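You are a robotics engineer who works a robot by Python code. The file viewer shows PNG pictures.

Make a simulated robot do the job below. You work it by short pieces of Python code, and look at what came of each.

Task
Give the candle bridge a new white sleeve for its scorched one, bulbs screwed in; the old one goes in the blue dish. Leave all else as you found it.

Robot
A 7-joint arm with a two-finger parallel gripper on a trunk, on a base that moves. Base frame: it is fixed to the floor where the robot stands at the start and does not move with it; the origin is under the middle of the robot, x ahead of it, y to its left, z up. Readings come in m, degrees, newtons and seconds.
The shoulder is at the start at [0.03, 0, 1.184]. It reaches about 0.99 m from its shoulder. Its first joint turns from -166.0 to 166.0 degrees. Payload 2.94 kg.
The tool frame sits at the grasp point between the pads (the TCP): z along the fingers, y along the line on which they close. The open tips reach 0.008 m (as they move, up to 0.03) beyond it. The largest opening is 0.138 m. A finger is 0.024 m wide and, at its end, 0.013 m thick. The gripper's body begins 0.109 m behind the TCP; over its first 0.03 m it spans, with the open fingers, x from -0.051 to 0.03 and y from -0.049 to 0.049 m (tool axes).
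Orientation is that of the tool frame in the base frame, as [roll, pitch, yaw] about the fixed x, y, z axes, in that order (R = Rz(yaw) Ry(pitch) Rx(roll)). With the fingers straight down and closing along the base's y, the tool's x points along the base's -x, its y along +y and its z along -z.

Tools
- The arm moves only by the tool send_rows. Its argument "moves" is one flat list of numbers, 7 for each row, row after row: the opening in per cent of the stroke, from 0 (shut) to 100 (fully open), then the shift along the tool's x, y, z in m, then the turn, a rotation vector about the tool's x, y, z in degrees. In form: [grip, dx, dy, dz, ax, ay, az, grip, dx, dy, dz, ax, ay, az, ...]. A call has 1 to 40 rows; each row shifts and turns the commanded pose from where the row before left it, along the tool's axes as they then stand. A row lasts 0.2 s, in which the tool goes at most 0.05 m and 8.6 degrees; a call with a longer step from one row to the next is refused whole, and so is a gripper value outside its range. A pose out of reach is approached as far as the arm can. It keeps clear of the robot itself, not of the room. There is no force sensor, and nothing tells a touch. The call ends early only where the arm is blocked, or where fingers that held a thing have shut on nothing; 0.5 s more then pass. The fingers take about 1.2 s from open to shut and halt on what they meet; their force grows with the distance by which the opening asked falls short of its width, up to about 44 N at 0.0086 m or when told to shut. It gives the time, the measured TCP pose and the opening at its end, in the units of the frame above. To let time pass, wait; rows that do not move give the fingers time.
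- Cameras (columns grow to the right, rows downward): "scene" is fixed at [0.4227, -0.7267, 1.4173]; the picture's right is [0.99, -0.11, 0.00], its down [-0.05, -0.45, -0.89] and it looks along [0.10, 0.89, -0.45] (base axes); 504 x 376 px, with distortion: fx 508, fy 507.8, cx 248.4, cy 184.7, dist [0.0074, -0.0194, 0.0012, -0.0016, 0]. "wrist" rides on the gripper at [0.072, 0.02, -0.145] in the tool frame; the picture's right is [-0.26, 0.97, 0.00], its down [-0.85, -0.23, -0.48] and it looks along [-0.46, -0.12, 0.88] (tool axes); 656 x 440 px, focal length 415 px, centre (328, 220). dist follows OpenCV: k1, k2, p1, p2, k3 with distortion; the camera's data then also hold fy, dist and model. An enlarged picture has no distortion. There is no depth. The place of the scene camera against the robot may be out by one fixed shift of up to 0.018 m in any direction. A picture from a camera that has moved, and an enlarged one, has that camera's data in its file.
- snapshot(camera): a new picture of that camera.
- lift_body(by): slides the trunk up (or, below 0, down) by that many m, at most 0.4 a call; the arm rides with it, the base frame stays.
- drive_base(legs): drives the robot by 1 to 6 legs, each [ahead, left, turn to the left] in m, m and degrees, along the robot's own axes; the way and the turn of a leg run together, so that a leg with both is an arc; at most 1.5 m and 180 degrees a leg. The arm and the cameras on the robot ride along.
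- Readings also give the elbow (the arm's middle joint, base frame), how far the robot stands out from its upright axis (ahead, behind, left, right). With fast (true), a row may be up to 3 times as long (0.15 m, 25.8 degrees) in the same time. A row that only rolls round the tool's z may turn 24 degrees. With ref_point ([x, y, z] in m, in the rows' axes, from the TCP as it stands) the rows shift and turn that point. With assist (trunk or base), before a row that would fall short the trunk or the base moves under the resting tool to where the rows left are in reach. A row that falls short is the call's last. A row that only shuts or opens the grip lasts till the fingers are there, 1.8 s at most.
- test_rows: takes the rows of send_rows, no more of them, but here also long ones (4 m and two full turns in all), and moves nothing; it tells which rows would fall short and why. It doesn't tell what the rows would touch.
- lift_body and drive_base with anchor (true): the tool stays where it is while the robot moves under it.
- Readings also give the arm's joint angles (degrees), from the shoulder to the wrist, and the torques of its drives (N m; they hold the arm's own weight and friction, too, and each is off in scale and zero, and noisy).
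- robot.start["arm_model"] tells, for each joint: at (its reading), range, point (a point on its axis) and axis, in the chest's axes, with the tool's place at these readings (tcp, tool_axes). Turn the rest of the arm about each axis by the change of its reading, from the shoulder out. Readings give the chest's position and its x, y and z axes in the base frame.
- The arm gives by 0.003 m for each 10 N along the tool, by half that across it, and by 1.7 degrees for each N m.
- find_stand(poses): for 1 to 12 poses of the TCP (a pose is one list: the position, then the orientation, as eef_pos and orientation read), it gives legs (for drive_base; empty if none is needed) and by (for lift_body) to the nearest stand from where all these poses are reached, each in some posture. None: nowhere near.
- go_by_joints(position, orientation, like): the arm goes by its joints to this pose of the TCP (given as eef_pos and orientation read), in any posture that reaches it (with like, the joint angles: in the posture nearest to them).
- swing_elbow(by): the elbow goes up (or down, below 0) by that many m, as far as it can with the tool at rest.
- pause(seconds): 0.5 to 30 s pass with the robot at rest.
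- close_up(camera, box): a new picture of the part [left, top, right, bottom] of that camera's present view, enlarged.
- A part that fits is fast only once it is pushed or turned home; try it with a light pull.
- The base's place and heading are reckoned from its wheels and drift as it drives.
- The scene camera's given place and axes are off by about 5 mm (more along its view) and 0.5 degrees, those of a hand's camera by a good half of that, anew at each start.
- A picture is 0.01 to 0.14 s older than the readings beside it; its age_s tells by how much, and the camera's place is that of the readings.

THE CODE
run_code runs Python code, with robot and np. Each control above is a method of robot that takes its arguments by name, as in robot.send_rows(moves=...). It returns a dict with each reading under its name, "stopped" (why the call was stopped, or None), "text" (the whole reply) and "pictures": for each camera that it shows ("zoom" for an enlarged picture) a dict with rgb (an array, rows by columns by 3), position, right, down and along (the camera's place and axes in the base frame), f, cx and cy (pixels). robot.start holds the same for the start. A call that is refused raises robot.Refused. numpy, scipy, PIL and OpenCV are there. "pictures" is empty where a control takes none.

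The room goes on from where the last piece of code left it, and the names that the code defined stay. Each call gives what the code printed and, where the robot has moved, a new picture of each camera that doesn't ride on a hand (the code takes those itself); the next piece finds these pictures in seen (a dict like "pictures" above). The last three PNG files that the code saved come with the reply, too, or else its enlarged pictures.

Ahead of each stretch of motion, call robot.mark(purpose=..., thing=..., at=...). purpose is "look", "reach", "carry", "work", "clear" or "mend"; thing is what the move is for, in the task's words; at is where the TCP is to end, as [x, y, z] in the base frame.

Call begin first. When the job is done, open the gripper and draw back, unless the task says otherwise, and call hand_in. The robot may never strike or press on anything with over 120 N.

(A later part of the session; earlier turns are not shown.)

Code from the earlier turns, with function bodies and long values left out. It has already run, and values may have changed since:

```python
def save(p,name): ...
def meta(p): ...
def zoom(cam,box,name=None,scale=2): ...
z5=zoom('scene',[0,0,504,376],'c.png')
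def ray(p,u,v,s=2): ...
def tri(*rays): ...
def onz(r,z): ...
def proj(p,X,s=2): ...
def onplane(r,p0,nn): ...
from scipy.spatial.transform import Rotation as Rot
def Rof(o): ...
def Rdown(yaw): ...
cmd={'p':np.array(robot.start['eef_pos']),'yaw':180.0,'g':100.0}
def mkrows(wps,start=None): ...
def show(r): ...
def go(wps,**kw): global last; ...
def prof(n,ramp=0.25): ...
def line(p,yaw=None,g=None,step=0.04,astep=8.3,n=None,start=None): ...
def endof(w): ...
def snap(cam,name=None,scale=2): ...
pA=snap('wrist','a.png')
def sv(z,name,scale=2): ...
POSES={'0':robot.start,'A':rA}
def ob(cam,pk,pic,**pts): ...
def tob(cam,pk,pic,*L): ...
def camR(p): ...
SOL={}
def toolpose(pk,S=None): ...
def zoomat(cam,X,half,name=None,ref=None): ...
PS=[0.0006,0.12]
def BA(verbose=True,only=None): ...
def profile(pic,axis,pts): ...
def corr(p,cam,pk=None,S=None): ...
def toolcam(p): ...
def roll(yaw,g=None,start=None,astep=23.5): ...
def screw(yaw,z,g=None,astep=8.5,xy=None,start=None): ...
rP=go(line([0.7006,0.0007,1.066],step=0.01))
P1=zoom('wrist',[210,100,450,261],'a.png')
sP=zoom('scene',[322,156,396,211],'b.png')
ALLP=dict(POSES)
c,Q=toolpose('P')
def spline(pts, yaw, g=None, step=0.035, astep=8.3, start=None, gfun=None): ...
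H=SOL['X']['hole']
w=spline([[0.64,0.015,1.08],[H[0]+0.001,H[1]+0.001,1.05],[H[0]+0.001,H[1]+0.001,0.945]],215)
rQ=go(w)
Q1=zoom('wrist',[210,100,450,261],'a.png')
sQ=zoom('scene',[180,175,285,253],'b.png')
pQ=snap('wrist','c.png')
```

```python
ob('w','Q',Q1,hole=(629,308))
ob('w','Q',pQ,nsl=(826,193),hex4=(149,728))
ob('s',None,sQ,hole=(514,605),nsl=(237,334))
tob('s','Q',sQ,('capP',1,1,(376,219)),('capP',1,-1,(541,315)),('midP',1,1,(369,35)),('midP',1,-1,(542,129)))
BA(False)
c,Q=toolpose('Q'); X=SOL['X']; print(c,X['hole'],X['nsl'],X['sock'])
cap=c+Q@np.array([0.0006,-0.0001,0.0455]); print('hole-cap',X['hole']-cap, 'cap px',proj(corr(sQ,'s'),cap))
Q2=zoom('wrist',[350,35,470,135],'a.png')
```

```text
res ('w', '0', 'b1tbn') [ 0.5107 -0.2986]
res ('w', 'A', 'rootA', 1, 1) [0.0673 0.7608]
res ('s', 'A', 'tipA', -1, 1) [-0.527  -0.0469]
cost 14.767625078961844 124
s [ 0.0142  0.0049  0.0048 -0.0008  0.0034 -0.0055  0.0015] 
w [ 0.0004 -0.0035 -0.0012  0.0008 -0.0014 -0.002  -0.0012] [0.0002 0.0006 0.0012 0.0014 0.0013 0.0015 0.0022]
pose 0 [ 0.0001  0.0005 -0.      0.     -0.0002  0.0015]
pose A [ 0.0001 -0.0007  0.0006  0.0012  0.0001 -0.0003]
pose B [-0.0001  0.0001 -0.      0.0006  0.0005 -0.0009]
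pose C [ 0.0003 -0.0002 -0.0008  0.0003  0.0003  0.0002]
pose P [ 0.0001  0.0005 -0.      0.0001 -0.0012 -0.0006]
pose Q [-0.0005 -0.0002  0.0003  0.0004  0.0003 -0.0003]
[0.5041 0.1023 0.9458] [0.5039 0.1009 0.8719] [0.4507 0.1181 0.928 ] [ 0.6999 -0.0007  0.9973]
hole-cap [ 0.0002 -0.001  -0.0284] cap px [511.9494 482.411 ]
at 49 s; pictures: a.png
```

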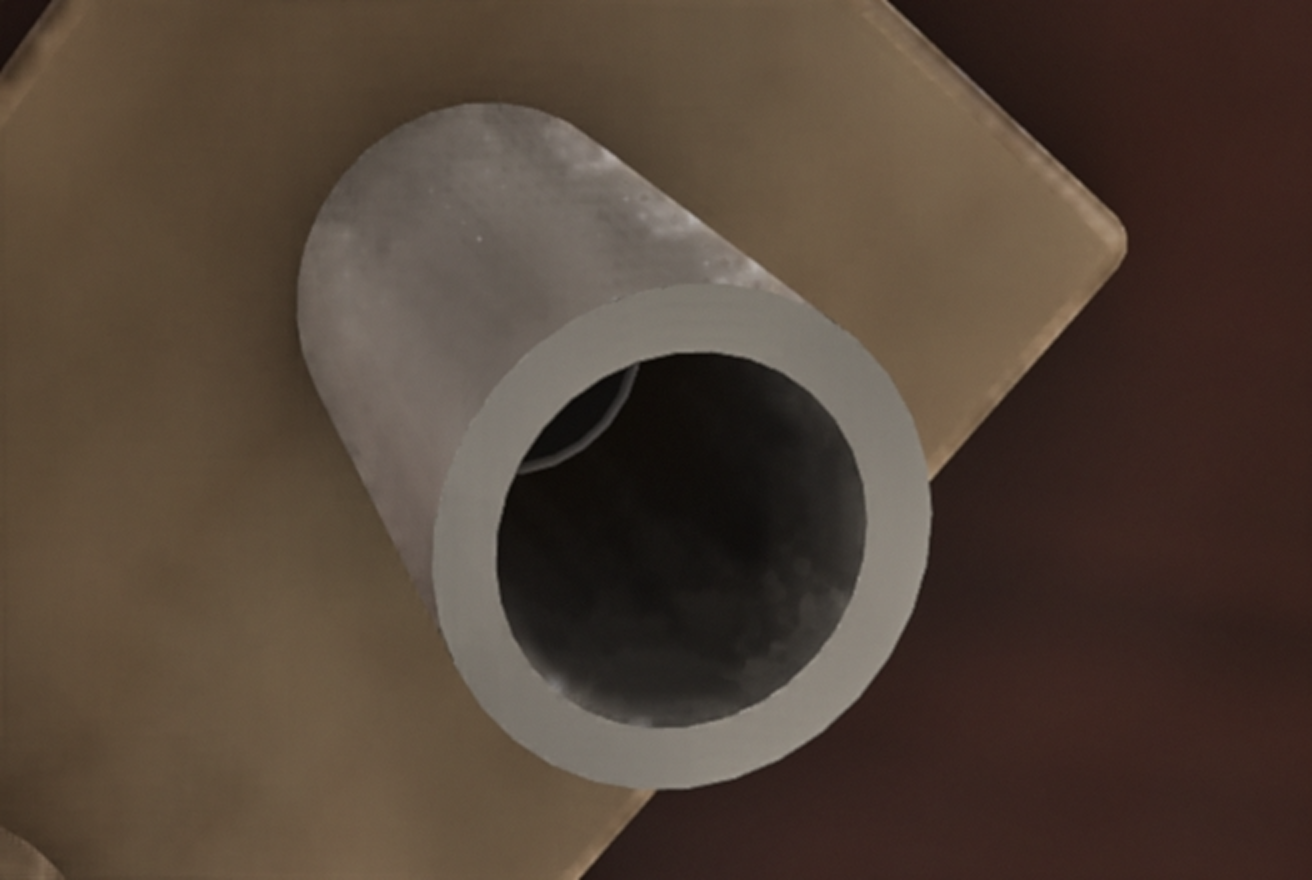

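```python
HX=np.array([0.5051,0.1003])
robot.mark(purpose='carry',thing='bulb, into its rest on the wooden stand',at=[0.505,0.100,0.906])
w=[(np.r_[HX,z],215,14.5) for z in (0.939,0.929,0.921,0.916,0.912,0.9085,0.9062)]
rR=go(w); ALLP['R']=rR
R1=zoom('wrist',[210,100,450,261],'a.png'); sR=zoom('scene',[180,175,285,253],'b.png')
```

```text
{'stopped': None, 'time_s': 50.4, 'eef_pos': [0.5056, 0.0993, 0.907], 'orientation': [-180.0, 0.3, -144.9], 'opening': 0.0231, 'joint angles': [2.0, 40.0, 17.8, 105.6, -19.1, 37.1, -8.0], 'joint torques': [-0.53, -19.43, 4.54, -5.91, 0.04, -0.02, 0.03], 'chest position': [-0.001, 0.0, 1.1836]}
cmd {'p': array([0.5051, 0.1003, 0.9062]), 'yaw': 215, 'g': 14.5} err [ 0.0005 -0.001   0.0008]
at 50 s; pictures: scene, a.png, b.png
```

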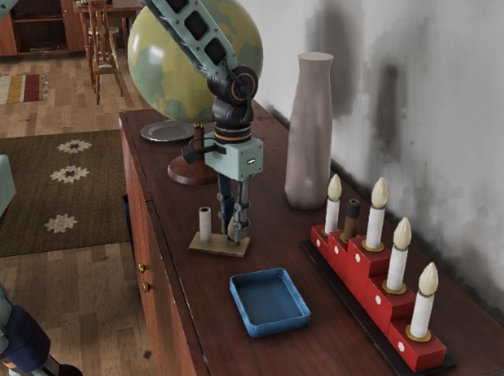

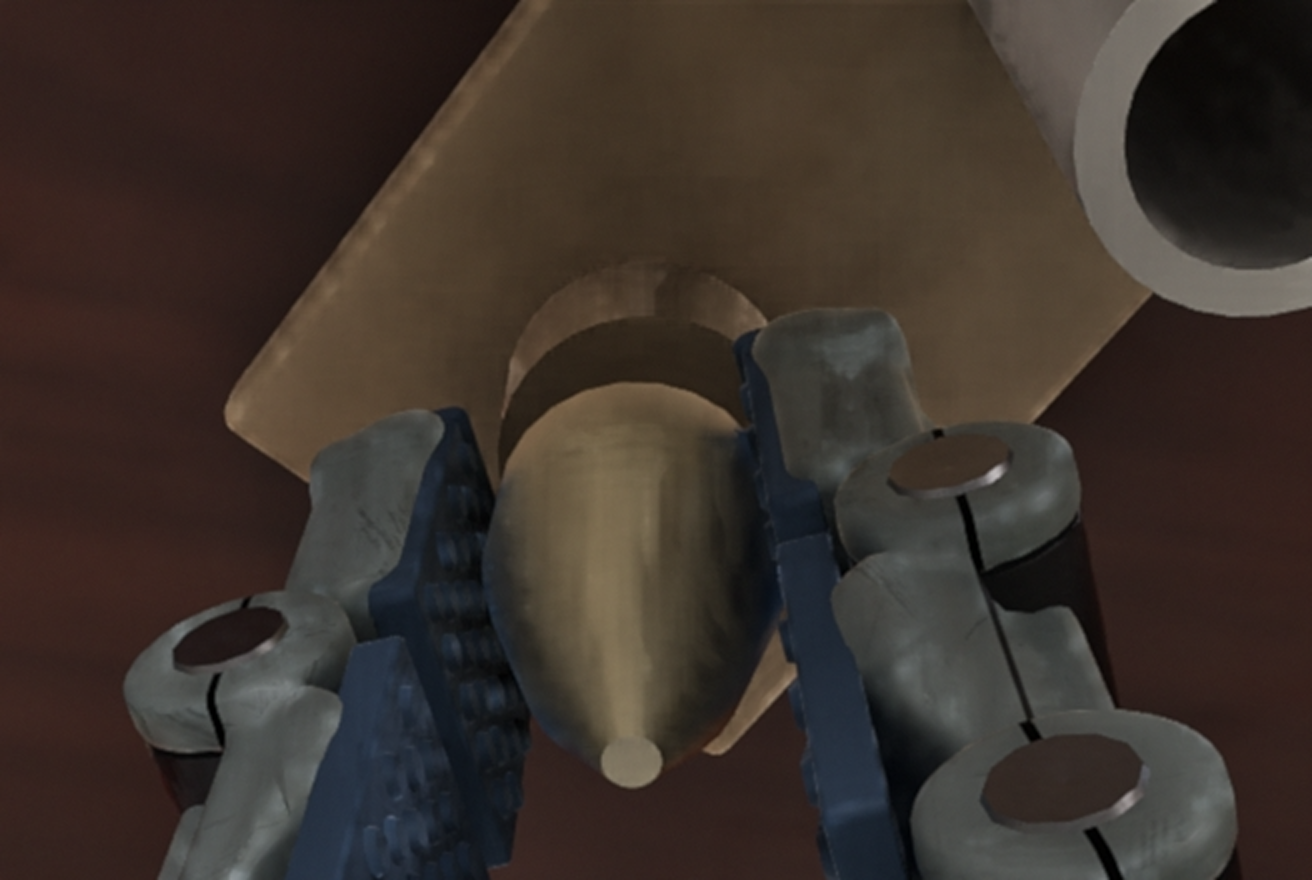

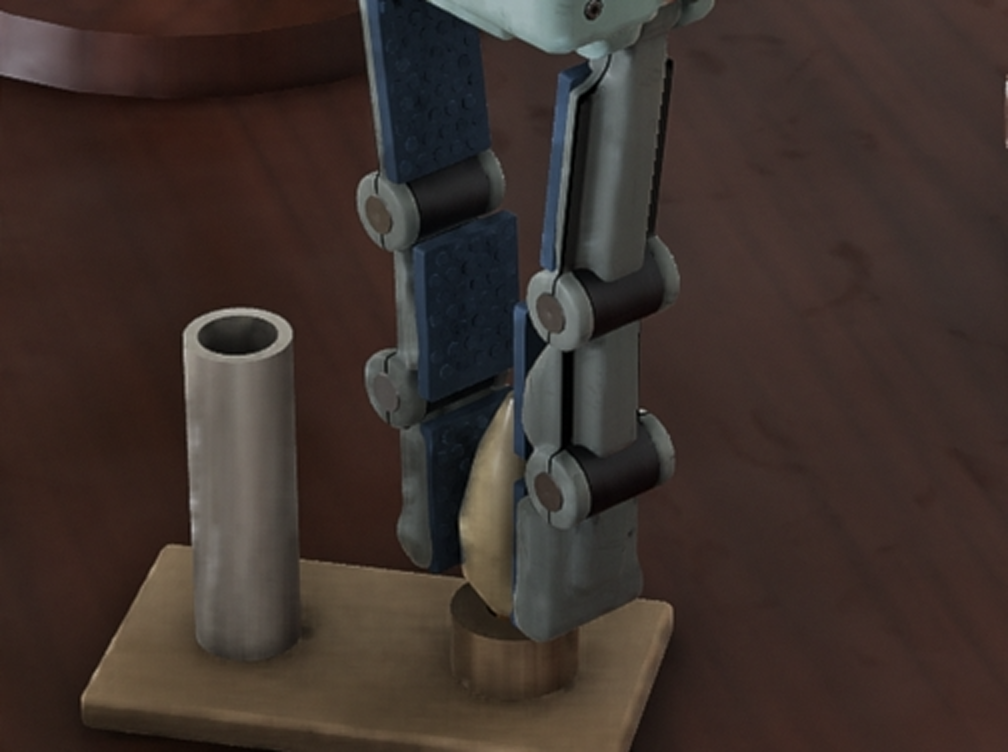

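```python
zd=zoom('scene',[220,260,325,345],'a.png')
def RO(yaw,tilt=0): return Rdown(yaw)@Rot.from_euler('y',tilt,degrees=True).as_matrix()
cmd['t']=0.0
def mkrows(wps,start=None):
    s=start or cmd
    p=s['p'].copy(); R=RO(s['yaw'],s.get('t',0)); rows=[]
    for x in wps:
        q,y,g=x[:3]; t=x[3] if len(x)>3 else 0.0
        R2=RO(y,t); d=R.T@(np.array(q)-p); a=Rot.from_matrix(R.T@R2).as_rotvec(degrees=True)
        rows+=[float(g),*[round(float(v),7) for v in d],*[round(float(v),5) for v in a]]
        p=np.array(q,float); R=R2
    return rows
def endof(w): return {'p':np.array(w[-1][0],float),'yaw':w[-1][1],'g':w[-1][2],'t':w[-1][3] if len(w[-1])>3 else 0.0}
def go(wps,**kw):
    global last
    r=robot.send_rows(moves=mkrows(wps),**kw); last=r
    cmd.update(endof(wps))
    show(r); print('cmd',cmd,'err',np.array(r['eef_pos'])-cmd['p'],'rot err',Rot.from_matrix(Rof(r['orientation'])@RO(cmd['yaw'],cmd['t']).T).as_rotvec(degrees=True))
    if r['stopped']: print(r['text'])
    return r
from math import comb
def spline(pts,yaw,g=None,t=0.0,step=0.035,astep=8.3,start=None,win=(0,1)):
    s=start or cmd; g=s['g'] if g is None else g
    P=np.array([s['p']]+[np.array(x,float) for x in pts]); m=len(P)-1
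    u=np.linspace(0,1,400); B=sum(comb(m,i)*np.outer(u**i*(1-u)**(m-i),P[i]) for i in range(m+1))
    sl=np.r_[0,np.cumsum(np.linalg.norm(np.diff(B,axis=0),axis=1))]; L=sl[-1]; n=2
    while True:
        w=[]
        for f in prof(n):
            k=float(np.clip((f-win[0])/(win[1]-win[0]),0,1))
            w.append((np.array([np.interp(f*L,sl,B[:,j]) for j in range(3)]),s['yaw']+(yaw-s['yaw'])*k,g,s['t']+(t-s['t'])*k))
        M=np.array(mkrows(w,s)).reshape(-1,7)
        if np.linalg.norm(M[:,1:4],axis=1).max()<=step and np.linalg.norm(M[:,4:],axis=1).max()<=astep: return w
        n+=1
G=np.array([0.7006,0.0003,0.979]); zt=RO(180,-38)[:,2]; TG=G-0.022*zt; PRE=TG-0.035*zt
w0=[(cmd['p'].copy(),215,26),(np.r_[HX,0.918],215,26),(np.r_[HX,0.94],215,26)]
w=w0+spline([np.r_[HX,1.03],PRE-0.07*zt,PRE],180,27,-38,start=endof(w0),win=(0.1,1))
for x in w: print(x[0],[round(float(v)) for v in x[1:]])
print(robot.test_rows(moves=mkrows(w+[(TG,180,27,-38),(TG+[0,0,0.09],180,12,-38),(np.array([0.55,-0.11,0.88]),108,12,47)]))['text'])
```

```text
[0.5051 0.1003 0.9062] [215, 26]
[0.5051 0.1003 0.918 ] [215, 26]
[0.5051 0.1003 0.94  ] [215, 26]
[0.5059 0.0996 0.9526] [215, 27, 0]
[0.5129 0.0938 0.9788] [213, 27, -3]
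[0.5293 0.0805 1.0055] [207, 27, -8]
[0.551  0.0637 1.0256] [202, 27, -14]
[0.5761 0.0453 1.0395] [197, 27, -20]
[0.6038 0.0268 1.0466] [192, 27, -25]
[0.6334 0.0102 1.0447] [186, 27, -31]
[0.6567 0.0014 1.033 ] [182, 27, -36]
[0.6655 0.0003 1.0239] [180, 27, -38]
every row is in reach
at 50 s; pictures: scene, a.png
```

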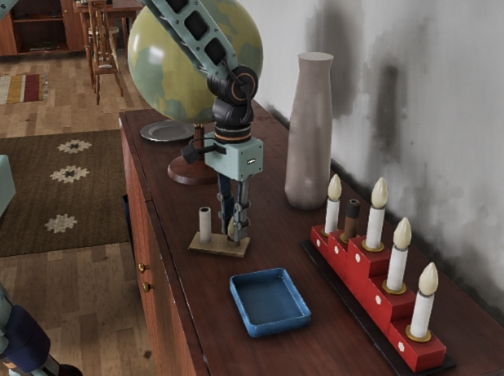

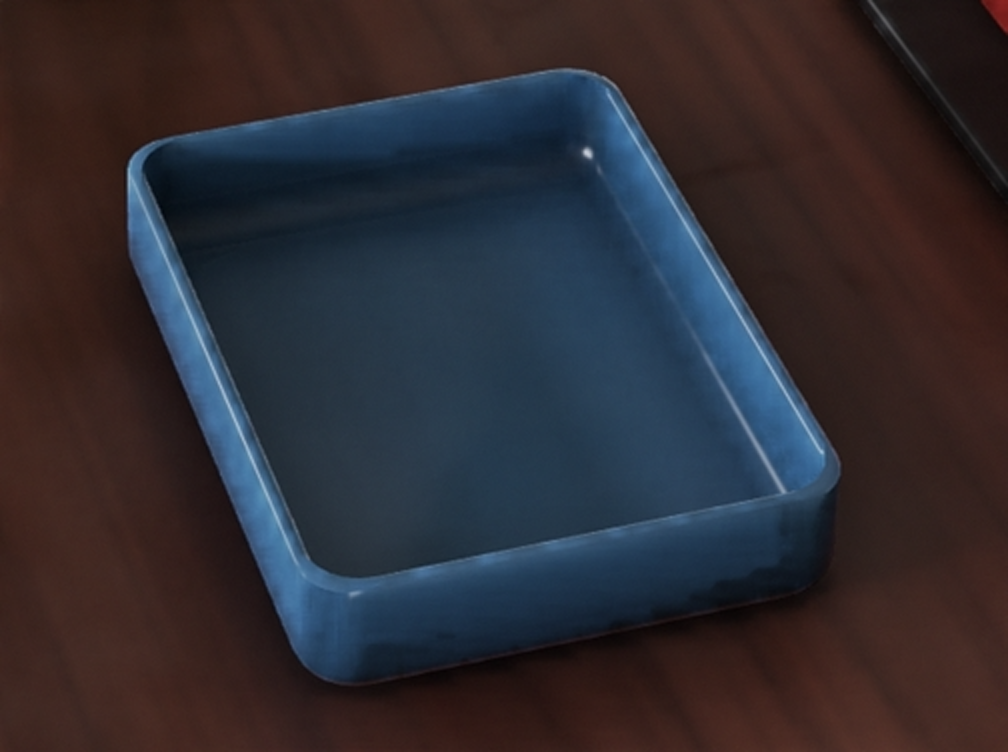

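```python
robot.mark(purpose='clear',thing='bulb in its rest',at=[0.505,0.100,0.94])
go(w[:3])
sS=zoom('scene',[180,175,285,253],'c.png')
robot.mark(purpose='reach',thing='scorched sleeve',at=[float(x) for x in TG])
rS=go(w[3:]); POSES['S']=rS
S1=zoom('wrist',[190,100,470,288],'a.png'); sS2=zoom('scene',[295,160,400,238],'b.png'); sS=zoom('scene',[190,200,260,252],'c.png')
```

```text
{'stopped': None, 'time_s': 51.8, 'eef_pos': [0.5046, 0.1009, 0.9408], 'orientation': [-180.0, 0.3, -144.9], 'opening': 0.0357, 'joint angles': [3.1, 36.2, 19.2, 105.4, -17.4, 41.0, -9.3], 'joint torques': [0.29, -18.81, 5.2, -6.86, 0.12, 0.11, -0.03], 'chest position': [-0.0008, 0.0, 1.1836]}
cmd {'p': array([0.5051, 0.1003, 0.94  ]), 'yaw': 215, 'g': 26, 't': 0.0} err [-0.0005  0.0006  0.0008] rot err [ 0.1723 -0.2456  0.1   ]
{'stopped': None, 'time_s': 54.1, 'eef_pos': [0.6644, 0.0, 1.0254], 'orientation': [179.8, 37.8, 180.0], 'opening': 0.0357, 'joint angles': [1.5, 30.0, 1.8, 108.3, -8.2, 3.8, 7.7], 'joint torques': [0.22, -20.24, 2.02, -7.5, 0.11, -1.06, -0.01], 'chest position': [-0.001, 0.0, 1.1836]}
cmd {'p': array([0.6655, 0.0003, 1.0239]), 'yaw': 180.0, 'g': 27, 't': -38.0} err [-0.0011 -0.0003  0.0015] rot err [0.1578 0.2    0.1229]
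at 54 s; pictures: scene, a.png, b.png, c.png
```

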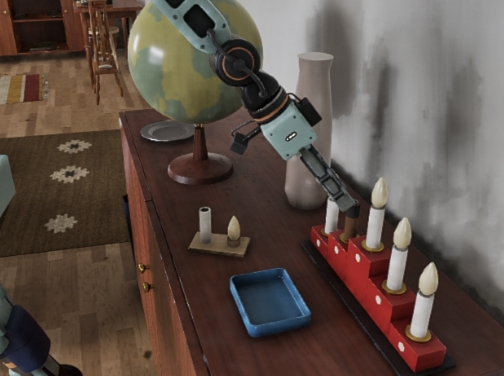

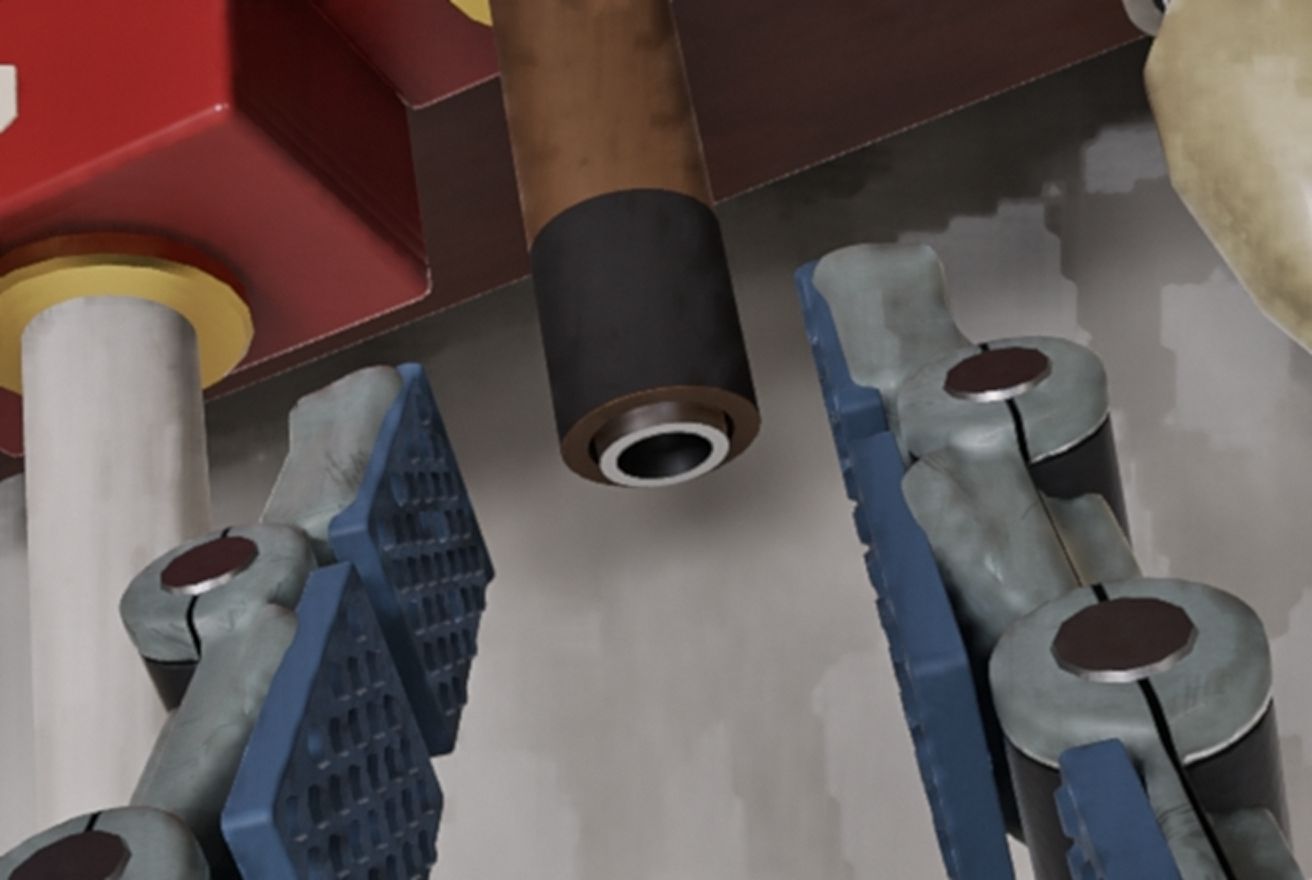

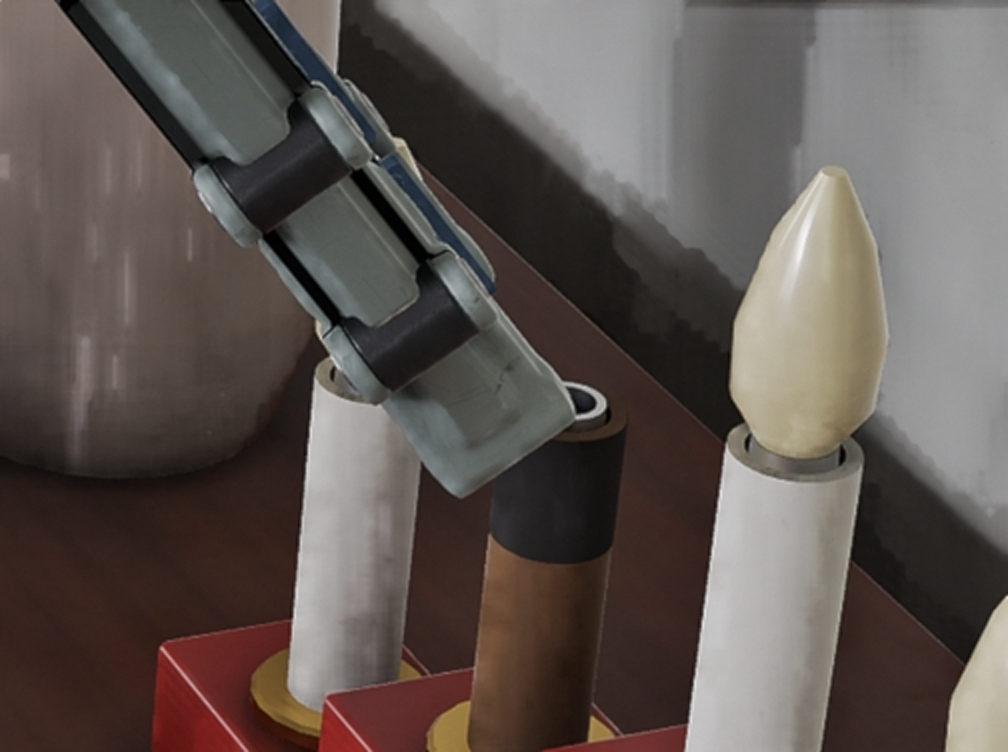

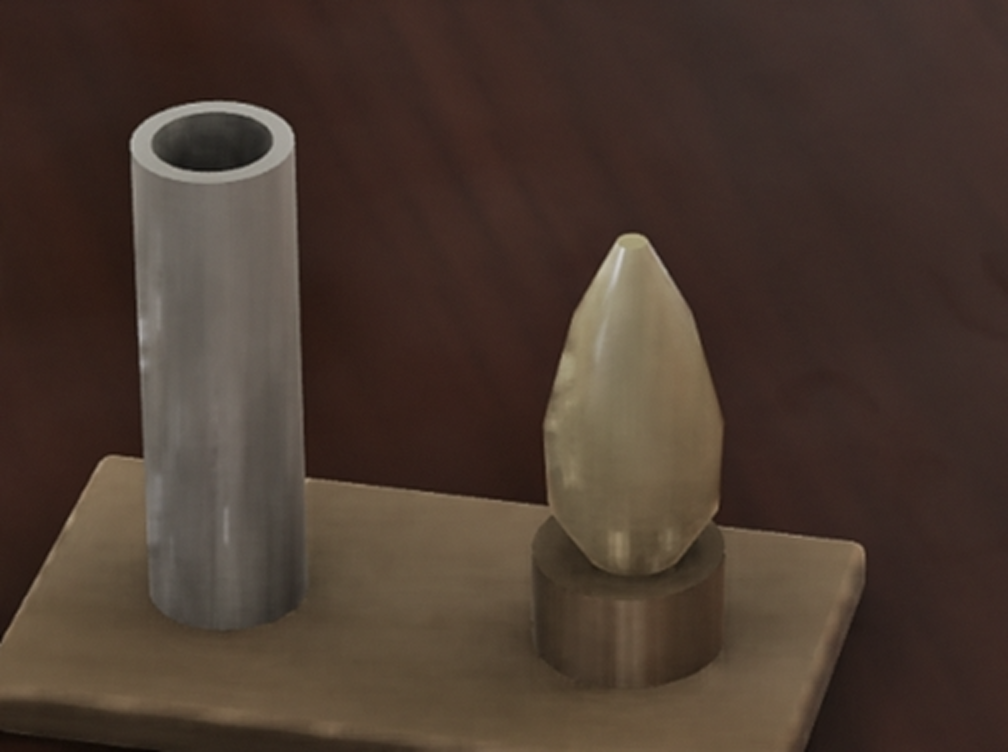

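```python
ob('w','S',S1,sock=(664,454),b3tff=(221,106))
BA(False)
c,Q=toolpose('S'); X=SOL['X']; print(c,'sock',X['sock'],X['tip4'],'in tool',Q.T@(X['sock']-c),'cmd-true',cmd['p']-c)
q=corr(zd,'s')
for zz in (0.872,0.875):
    print(zz,[onz(ray(q,*uv),zz) for uv in [(135,150),(595,72),(838,478),(322,585)]])
    print('  wristA',[onz(ray(corr(pA,'w','A'),*uv),zz) for uv in [(467,215),(647,270),(735,15)]])
print('bottom',onz(ray(q,345,685),0.850),onz(ray(q,800,592),0.850),'top',onz(ray(q,350,592),0.872),onz(ray(q,808,497),0.872))
```

```text
res ('w', 'A', 'rootA', 1, 1) [0.0577 0.7558]
res ('s', 'A', 'tipA', -1, 1) [-0.5266 -0.1042]
cost 15.298878178961473 128
s [ 0.014   0.0052  0.0048 -0.0008  0.0035 -0.0054  0.0017] 
w [ 0.0004 -0.0036 -0.0008  0.001  -0.0014 -0.0021 -0.0014] [0.0002 0.0005 0.0011 0.0014 0.0013 0.0015 0.0022]
pose 0 [ 0.      0.0005 -0.      0.0001 -0.0001  0.0015]
pose A [ 0.     -0.0007  0.0006  0.0012  0.0001 -0.0003]
pose B [-0.0002  0.     -0.0001  0.0006  0.0006 -0.001 ]
pose C [ 0.0003 -0.0002 -0.0008  0.0003  0.0003  0.0001]
pose P [ 0.0001  0.0008 -0.0002 -0.0002 -0.0012 -0.0005]
pose Q [-0.0006 -0.0002  0.0003  0.0004  0.0003 -0.0003]
pose S [ 0.0003 -0.0002  0.0002  0.0001 -0.0001 -0.    ]
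[ 0.6647 -0.0002  1.0256] sock [ 0.6999 -0.0003  0.9968] [ 0.6999 -0.0002  1.0446] in tool [-0.0102 -0.0003  0.0443] cmd-true [ 0.0009  0.0005 -0.0017]
0.872 [array([ 0.4889, -0.0212,  0.872 ]), array([ 0.5819, -0.0055,  0.872 ]), array([ 0.6041, -0.1271,  0.872 ]), array([ 0.5108, -0.1442,  0.872 ])]
  wristA [array([ 0.5107, -0.1499,  0.872 ]), array([ 0.6034, -0.1293,  0.872 ]), array([ 0.5798, -0.0068,  0.872 ])]
0.875 [array([ 0.4886, -0.0251,  0.875 ]), array([ 0.5811, -0.0095,  0.875 ]), array([ 0.6031, -0.1304,  0.875 ]), array([ 0.5104, -0.1475,  0.875 ])]
  wristA [array([ 0.5109, -0.149 ,  0.875 ]), array([ 0.603 , -0.1285,  0.875 ]), array([ 0.5795, -0.0069,  0.875 ])]
bottom [ 0.5149 -0.1452  0.85  ] [ 0.5977 -0.131   0.85  ] top [ 0.5154 -0.1464  0.872 ] [ 0.5978 -0.1313  0.872 ]
at 54 s; pictures: none, as the robot has not moved
```

```python
G=np.array([0.7008,0.0002,0.978]); TG=G-0.022*zt
robot.mark(purpose='reach',thing='scorched sleeve',at=[float(x) for x in TG])
w=spline([TG],180,27,-38,step=0.015)+[(TG,180,27,-38),(TG,180,13,-38)]
go(w)
T0=zoom('wrist',[190,100,470,288])
robot.mark(purpose='work',thing='slide the scorched sleeve off its stem',at=[float(x) for x in TG+[0,0,0.085]])
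rT=go([(TG+[0,0,z],180,13,-38) for z in (0.002,0.005)])
T1=zoom('wrist',[190,100,470,288],'a.png'); sT=zoom('scene',[300,170,405,248],'b.png')
```

```text
{'stopped': None, 'time_s': 55.6, 'eef_pos': [0.6868, 0.0001, 0.9954], 'orientation': [179.9, 37.8, 180.0], 'opening': 0.0211, 'joint angles': [1.0, 35.7, 1.1, 104.1, -8.2, 2.4, 7.7], 'joint torques': [0.12, -21.01, 2.15, -8.22, 0.15, -1.0, 0.01], 'chest position': [-0.001, 0.0, 1.1836]}
cmd {'p': array([0.6873, 0.0002, 0.9953]), 'yaw': 180, 'g': 13, 't': -38} err [-0.0005 -0.0001  0.0001] rot err [0.0789 0.2    0.0614]
{'stopped': None, 'time_s': 56.4, 'eef_pos': [0.6861, -0.0001, 0.9996], 'orientation': [179.9, 37.8, 180.0], 'opening': 0.0211, 'joint angles': [1.1, 35.1, 1.3, 104.1, -8.2, 3.0, 7.7], 'joint torques': [0.22, -20.94, 2.75, -8.55, 0.17, -0.91, -0.03], 'chest position': [-0.001, 0.0, 1.1836]}
cmd {'p': array([0.6873, 0.0002, 1.0003]), 'yaw': 180, 'g': 13, 't': -38} err [-0.0012 -0.0003 -0.0007] rot err [0.0789 0.2    0.0614]
at 56 s; pictures: scene, a.png, b.png
```

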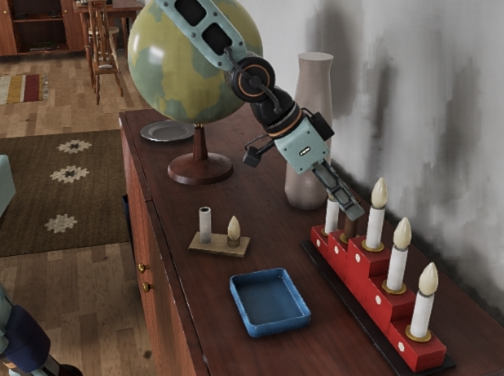

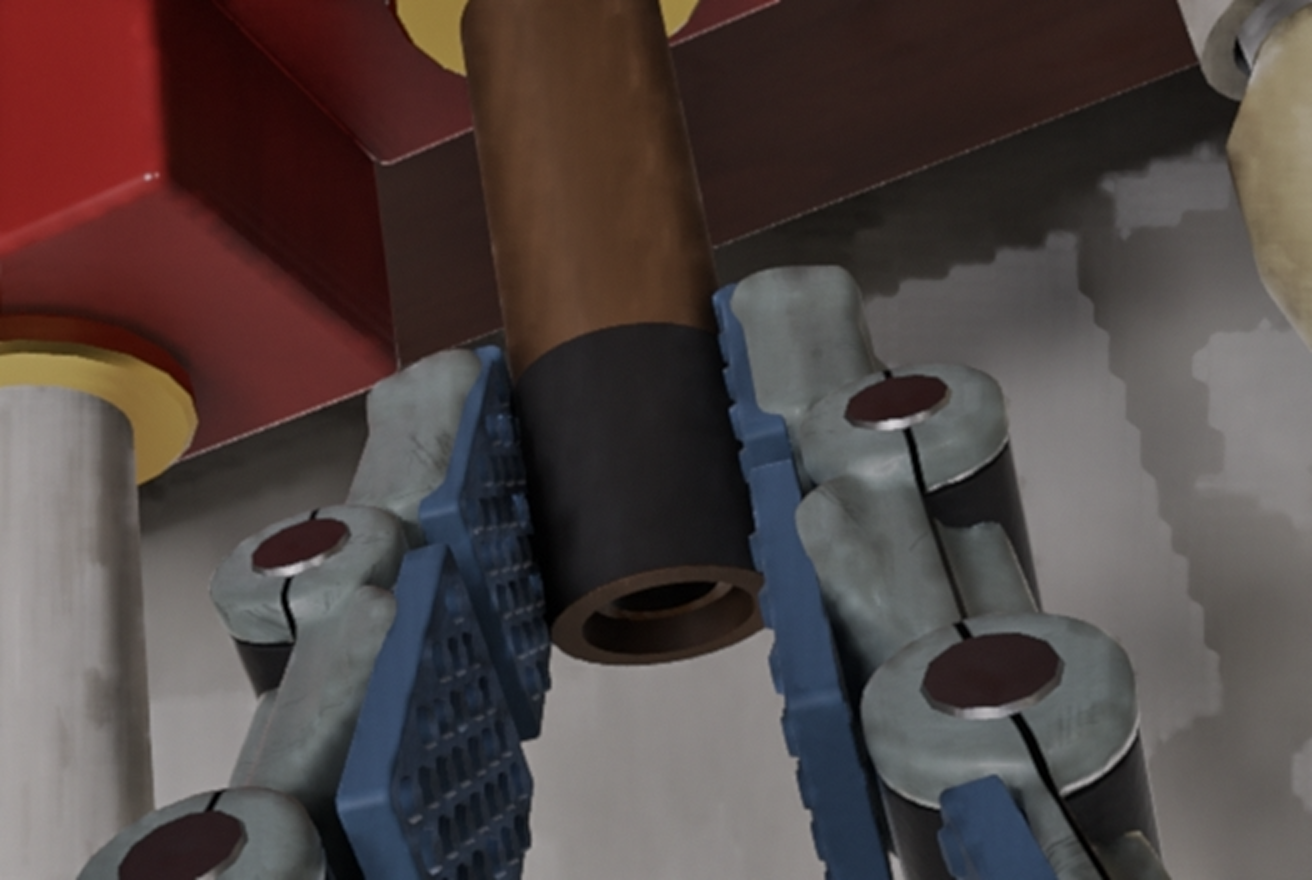

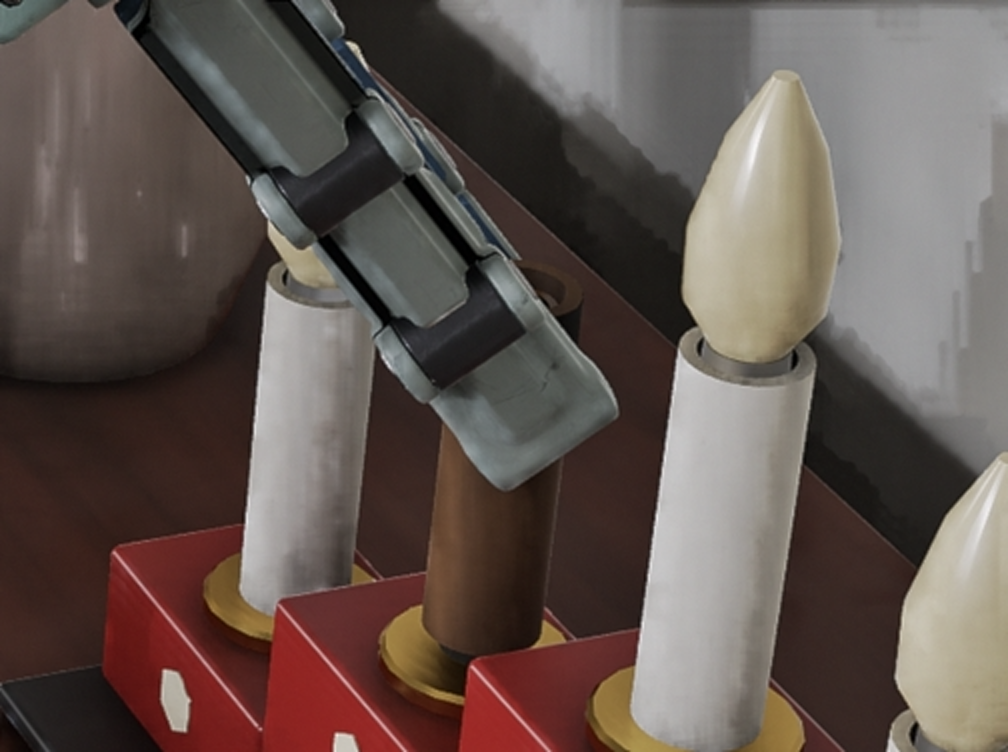

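```python
qa=corr(pQ,'w','Q'); o1,d1=ray(qa,30,366); _,d2=ray(qa,195,394); nn=np.cross(d1,d2)
print('floor edge',onplane(ray(corr(zd,'s'),705,355),o1,nn),onplane(ray(corr(zd,'s'),620,208),o1,nn))
w1_=spline([TG+[0.0003,0,0.088]],180,13,-38,step=0.016)
GD=np.array([0.5485,-0.088,0.872]); zd_=RO(100,48)[:,2]; TD=GD-0.022*zd_
w2_=spline([TG+[-0.07,-0.005,0.105],TD+[0,0.02,0.16],TD+[0,0,0.02]],100,13,48,start=endof(w1_),win=(0.06,0.9))
for x in w2_:
    R=RO(x[1],x[3]); g_=x[0]+0.022*R[:,2]; b_=g_+0.054*R@np.array([np.sin(np.radians(38)),0,np.cos(np.radians(38))])
    print(x[0],[round(float(v)) for v in x[1:]],'end',b_,'wrist',x[0]-0.272*R[:,2])
t=robot.test_rows(moves=mkrows(w1_+w2_)); print(len(w1_+w2_),t['text'])
if t['text'].startswith('every row'):
    robot.mark(purpose='carry',thing='scorched sleeve, to the blue dish',at=[float(x) for x in TD])
    rU=go(w1_+w2_)
    U1=snap('wrist','a.png'); sU=zoom('scene',[215,245,345,345],'b.png')
```

```text
floor edge [ 0.5937 -0.0646  0.8485] [ 0.5831 -0.0301  0.8573]
[ 0.6836 -0.0002  1.0842] [180, 13, -38] end [ 0.6972 -0.0002  1.0129] wrist [ 0.5162 -0.0002  1.2985]
[ 0.6767 -0.0012  1.0854] [180, 13, -38] end [ 0.6902 -0.0012  1.0141] wrist [ 0.5092 -0.0012  1.2997]
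[ 0.6667 -0.0034  1.0863] [178, 13, -36] end [ 0.6782 -0.0037  1.0146] wrist [0.5054 0.0008 1.3053]
[ 0.6539 -0.0075  1.086 ] [174, 13, -32] end [ 0.6593 -0.0081  1.0136] wrist [0.5125 0.0074 1.3178]
[ 0.6391 -0.0141  1.0833] [168, 13, -26] end [ 0.6371 -0.0137  1.0107] wrist [0.524  0.0094 1.3286]
[ 0.6255 -0.0218  1.0784] [163, 13, -20] end [ 0.6163 -0.0189  1.0064] wrist [0.538  0.0051 1.3346]
[ 0.6131 -0.03    1.0715] [157, 13, -14] end [ 0.5974 -0.0235  1.0009] wrist [ 0.5535 -0.0053  1.3358]
[ 0.602  -0.0386  1.063 ] [152, 13, -8] end [ 0.5807 -0.0272  0.9945] wrist [ 0.5695 -0.0212  1.3325]
[ 0.5922 -0.0471  1.0529] [146, 13, -2] end [ 0.5663 -0.0299  0.9873] wrist [ 0.5849 -0.0422  1.3248]
[ 0.5837 -0.0554  1.0416] [141, 13, 4] end [ 0.5544 -0.0315  0.9796] wrist [ 0.5987 -0.0676  1.3129]
[ 0.5763 -0.0632  1.0293] [135, 13, 10] end [ 0.545  -0.0323  0.9715] wrist [ 0.6099 -0.0965  1.2971]
[ 0.57   -0.0706  1.016 ] [130, 13, 16] end [ 0.5381 -0.0324  0.9631] wrist [ 0.6178 -0.128   1.2775]
[ 0.5647 -0.0773  1.002 ] [124, 13, 22] end [ 0.5338 -0.032   0.9545] wrist [ 0.6218 -0.1611  1.2544]
[ 0.5604 -0.0835  0.9874] [119, 13, 28] end [ 0.5318 -0.0313  0.9458] wrist [ 0.6215 -0.1947  1.2279]
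[ 0.557  -0.0889  0.9723] [113, 13, 34] end [ 0.532  -0.0305  0.9371] wrist [ 0.6167 -0.2278  1.1984]
[ 0.5545 -0.0936  0.9568] [108, 13, 40] end [ 0.5342 -0.03    0.9283] wrist [ 0.6074 -0.2591  1.1661]
[ 0.5528 -0.0977  0.941 ] [102, 13, 46] end [ 0.5381 -0.0299  0.9196] wrist [ 0.5939 -0.2878  1.1312]
[ 0.5519 -0.1005  0.9279] [100, 13, 48] end [ 0.5397 -0.0314  0.9094] wrist [ 0.587  -0.2996  1.1099]
[ 0.5515 -0.1024  0.9178] [100, 13, 48] end [ 0.5393 -0.0332  0.8993] wrist [ 0.5866 -0.3014  1.0998]
[ 0.5514 -0.1035  0.9107] [100, 13, 48] end [ 0.5392 -0.0344  0.8922] wrist [ 0.5865 -0.3026  1.0927]
[ 0.5513 -0.1041  0.9067] [100, 13, 48] end [ 0.5391 -0.0349  0.8882] wrist [ 0.5864 -0.3032  1.0887]
28 every row is in reach
{'stopped': None, 'time_s': 62.2, 'eef_pos': [0.5504, -0.1045, 0.9074], 'orientation': [-179.9, -48.0, 100.0], 'opening': 0.0211, 'joint angles': [29.7, 67.3, 2.0, 63.2, 33.9, 84.8, 37.4], 'joint torques': [-0.08, -25.96, 4.1, -6.58, 0.86, 0.98, -0.05], 'chest position': [-0.0012, -0.0011, 1.1833]}
cmd {'p': array([ 0.5513, -0.1041,  0.9067]), 'yaw': 100.0, 'g': 13, 't': 48.0} err [-0.0009 -0.0004  0.0007] rot err [-0.0116  0.0659  0.0743]
at 62 s; pictures: scene, a.png, b.png
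```

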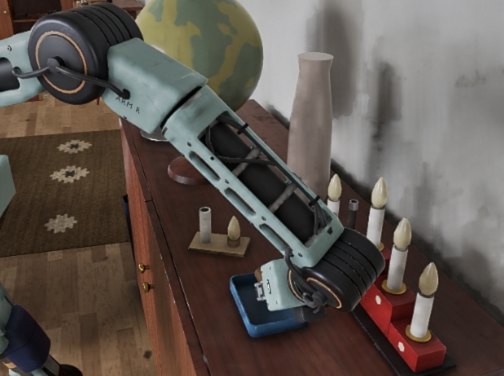

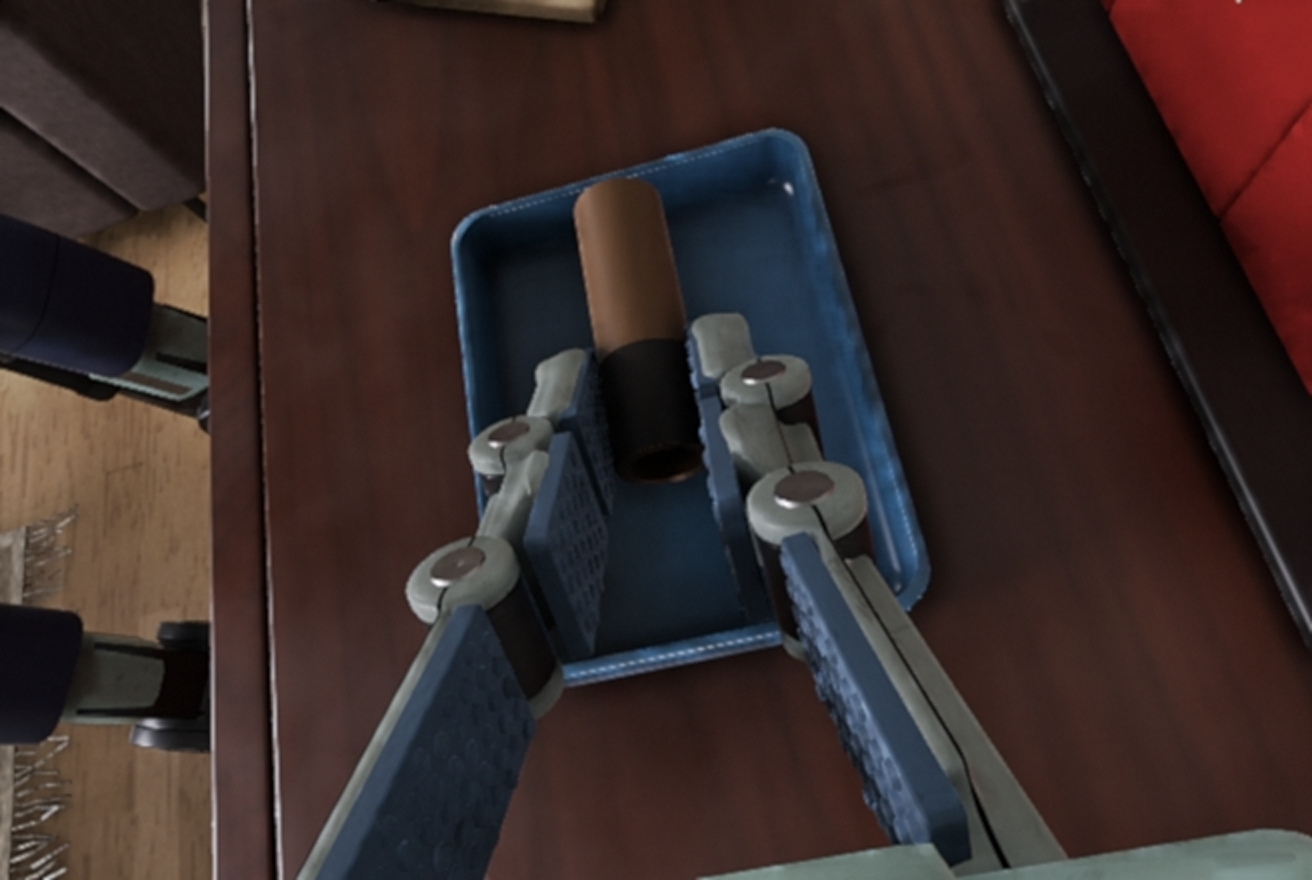

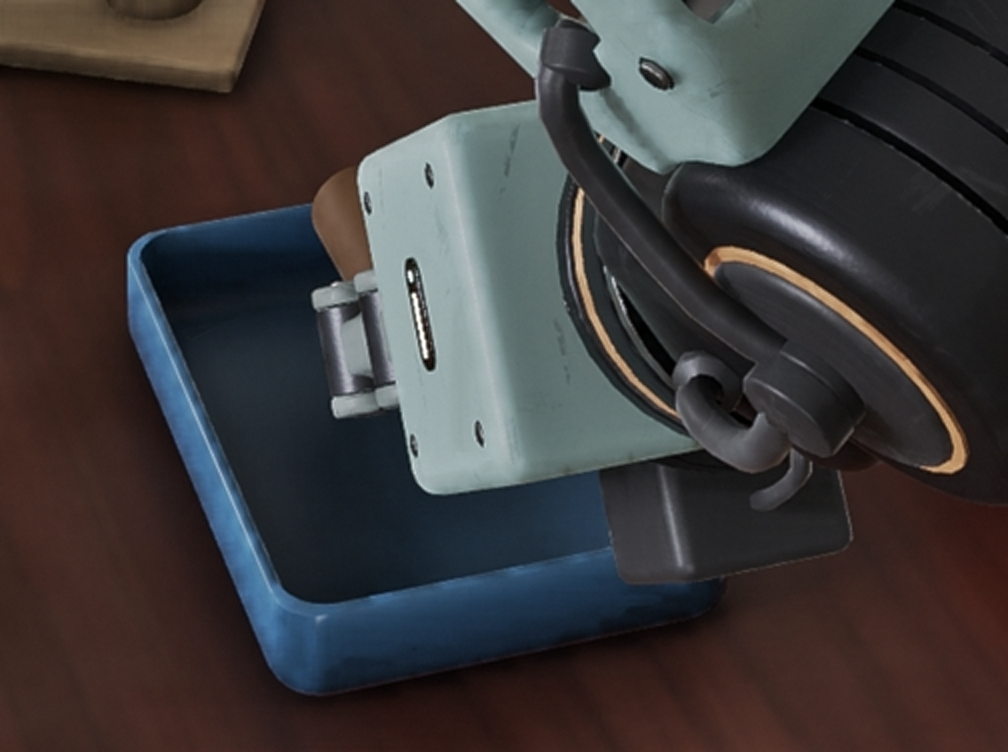

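```python
TD2=TD-[0,0,0.0012]
robot.mark(purpose='carry',thing='scorched sleeve, into the blue dish',at=[float(x) for x in TD2])
w=spline([TD2],100,13,48,step=0.008)+[(TD2,100,13,48),(TD2,100,28,48)]
rV=go(w)
V1=snap('wrist','a.png')
```

```text
{'stopped': None, 'time_s': 63.7, 'eef_pos': [0.5514, -0.1036, 0.8855], 'orientation': [-179.8, -48.0, 99.9], 'opening': 0.0387, 'joint angles': [29.6, 70.0, 2.0, 61.5, 33.8, 84.0, 36.9], 'joint torques': [-0.07, -26.67, 4.18, -6.27, 0.85, 0.96, 0.03], 'chest position': [-0.0012, -0.0011, 1.1833]}
cmd {'p': array([ 0.5513, -0.1041,  0.8855]), 'yaw': 100, 'g': 28, 't': 48} err [ 0.0001  0.0005 -0.    ] rot err [-0.0231  0.1318  0.0486]
at 64 s; pictures: scene, a.png
```

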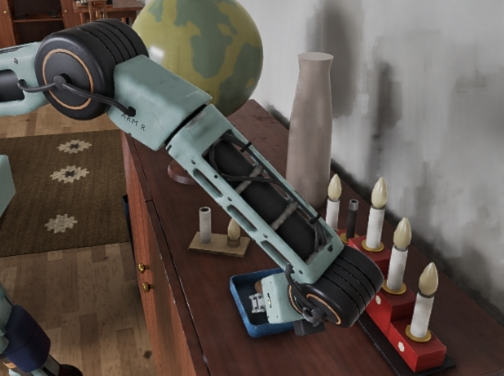

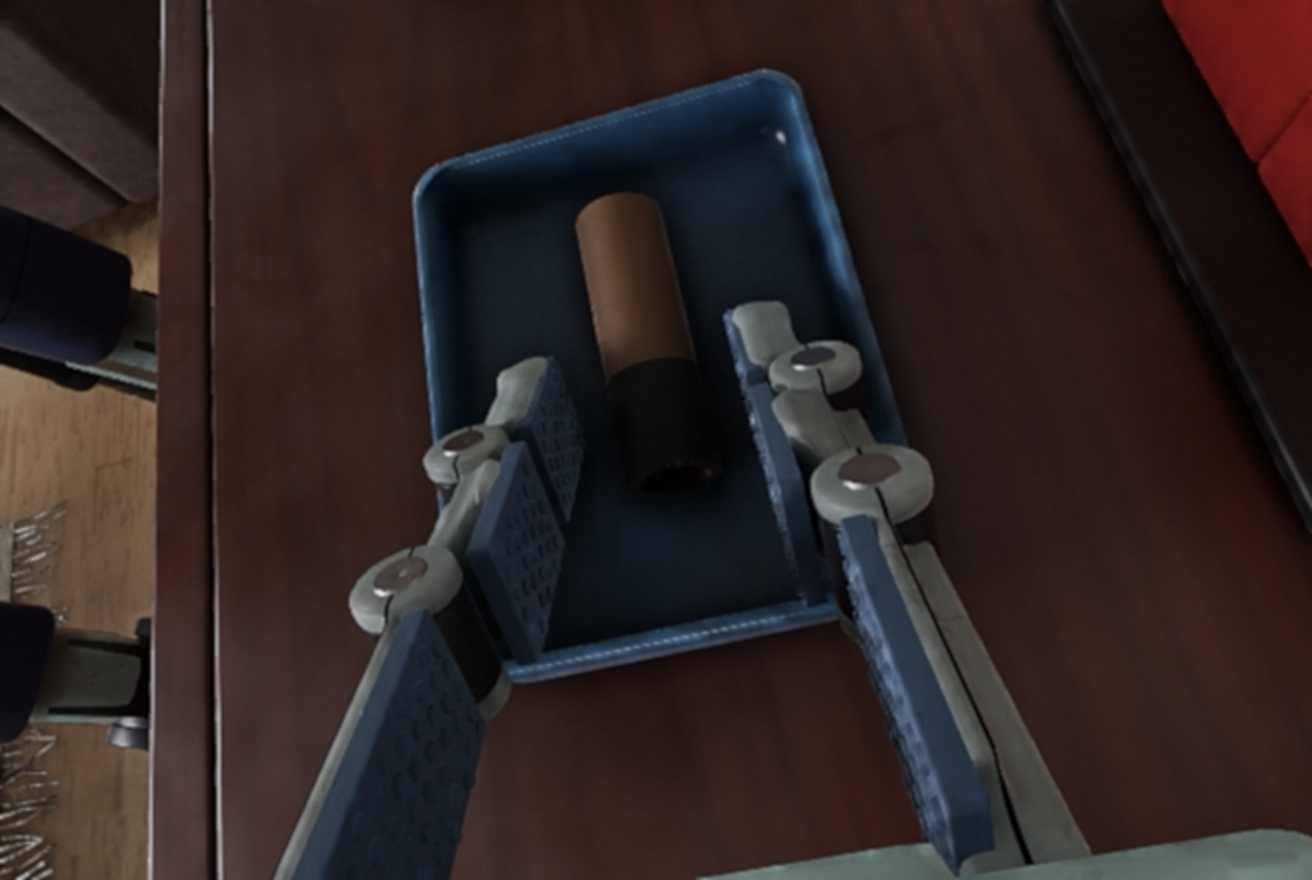

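```python
NS=SOL['X']['nsl'].copy(); print(NS, 'globe',onz(ray(corr(z5,'s'),400,342),0.86))
P_=np.array([NS[0]+0.0005,NS[1],0.972])
robot.mark(purpose='reach',thing='new white sleeve',at=[float(P_[0]),float(P_[1]),0.931])
w=spline([TD2+[0,-0.01,0.12],P_+[0,-0.02,0.08],P_],160,28,0,win=(0.08,0.95))
for x in w: print(x[0],[round(float(v)) for v in x[1:]])
rW=go(w); POSES['W']=rW
W1=zoom('wrist',[190,100,470,288],'a.png'); sW=zoom('scene',[160,160,265,238],'b.png'); sW2=zoom('scene',[315,185,395,245],'c.png')
```

```text
[0.4506 0.118  0.9278] globe [0.4491 0.4367 0.86  ]
[ 0.5511 -0.1044  0.8948] [100, 28, 48]
[ 0.5495 -0.1024  0.9132] [100, 28, 48]
[ 0.544  -0.0927  0.9389] [106, 28, 43]
[ 0.5351 -0.0752  0.9622] [113, 28, 38]
[ 0.5243 -0.0533  0.9805] [119, 28, 33]
[ 0.5127 -0.0288  0.9944] [126, 28, 27]
[ 0.5005 -0.0026  1.0043] [132, 28, 22]
[0.4881 0.0247 1.0102] [139, 28, 17]
[0.4757 0.0525 1.0117] [145, 28, 12]
[0.464  0.0803 1.0073] [152, 28, 7]
[0.455  0.1037 0.9951] [158, 28, 2]
[0.4516 0.1149 0.9807] [160, 28, 0]
[0.4511 0.118  0.972 ] [160, 28, 0]
{'stopped': None, 'time_s': 66.7, 'eef_pos': [0.4504, 0.1178, 0.9712], 'orientation': [180.0, 0.2, 160.3], 'opening': 0.0387, 'joint angles': [-12.7, 25.7, 3.6, 114.9, -2.6, 39.3, 37.8], 'joint torques': [0.4, -17.62, 3.07, -6.02, 0.2, -0.03, -0.06], 'chest position': [-0.0013, -0.0012, 1.1833]}
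cmd {'p': array([0.4511, 0.118 , 0.972 ]), 'yaw': 160.0, 'g': 28, 't': 0.0} err [-0.0007 -0.0002 -0.0008] rot err [-0.0679 -0.1881  0.3   ]
at 67 s; pictures: scene, a.png, b.png, c.png
```

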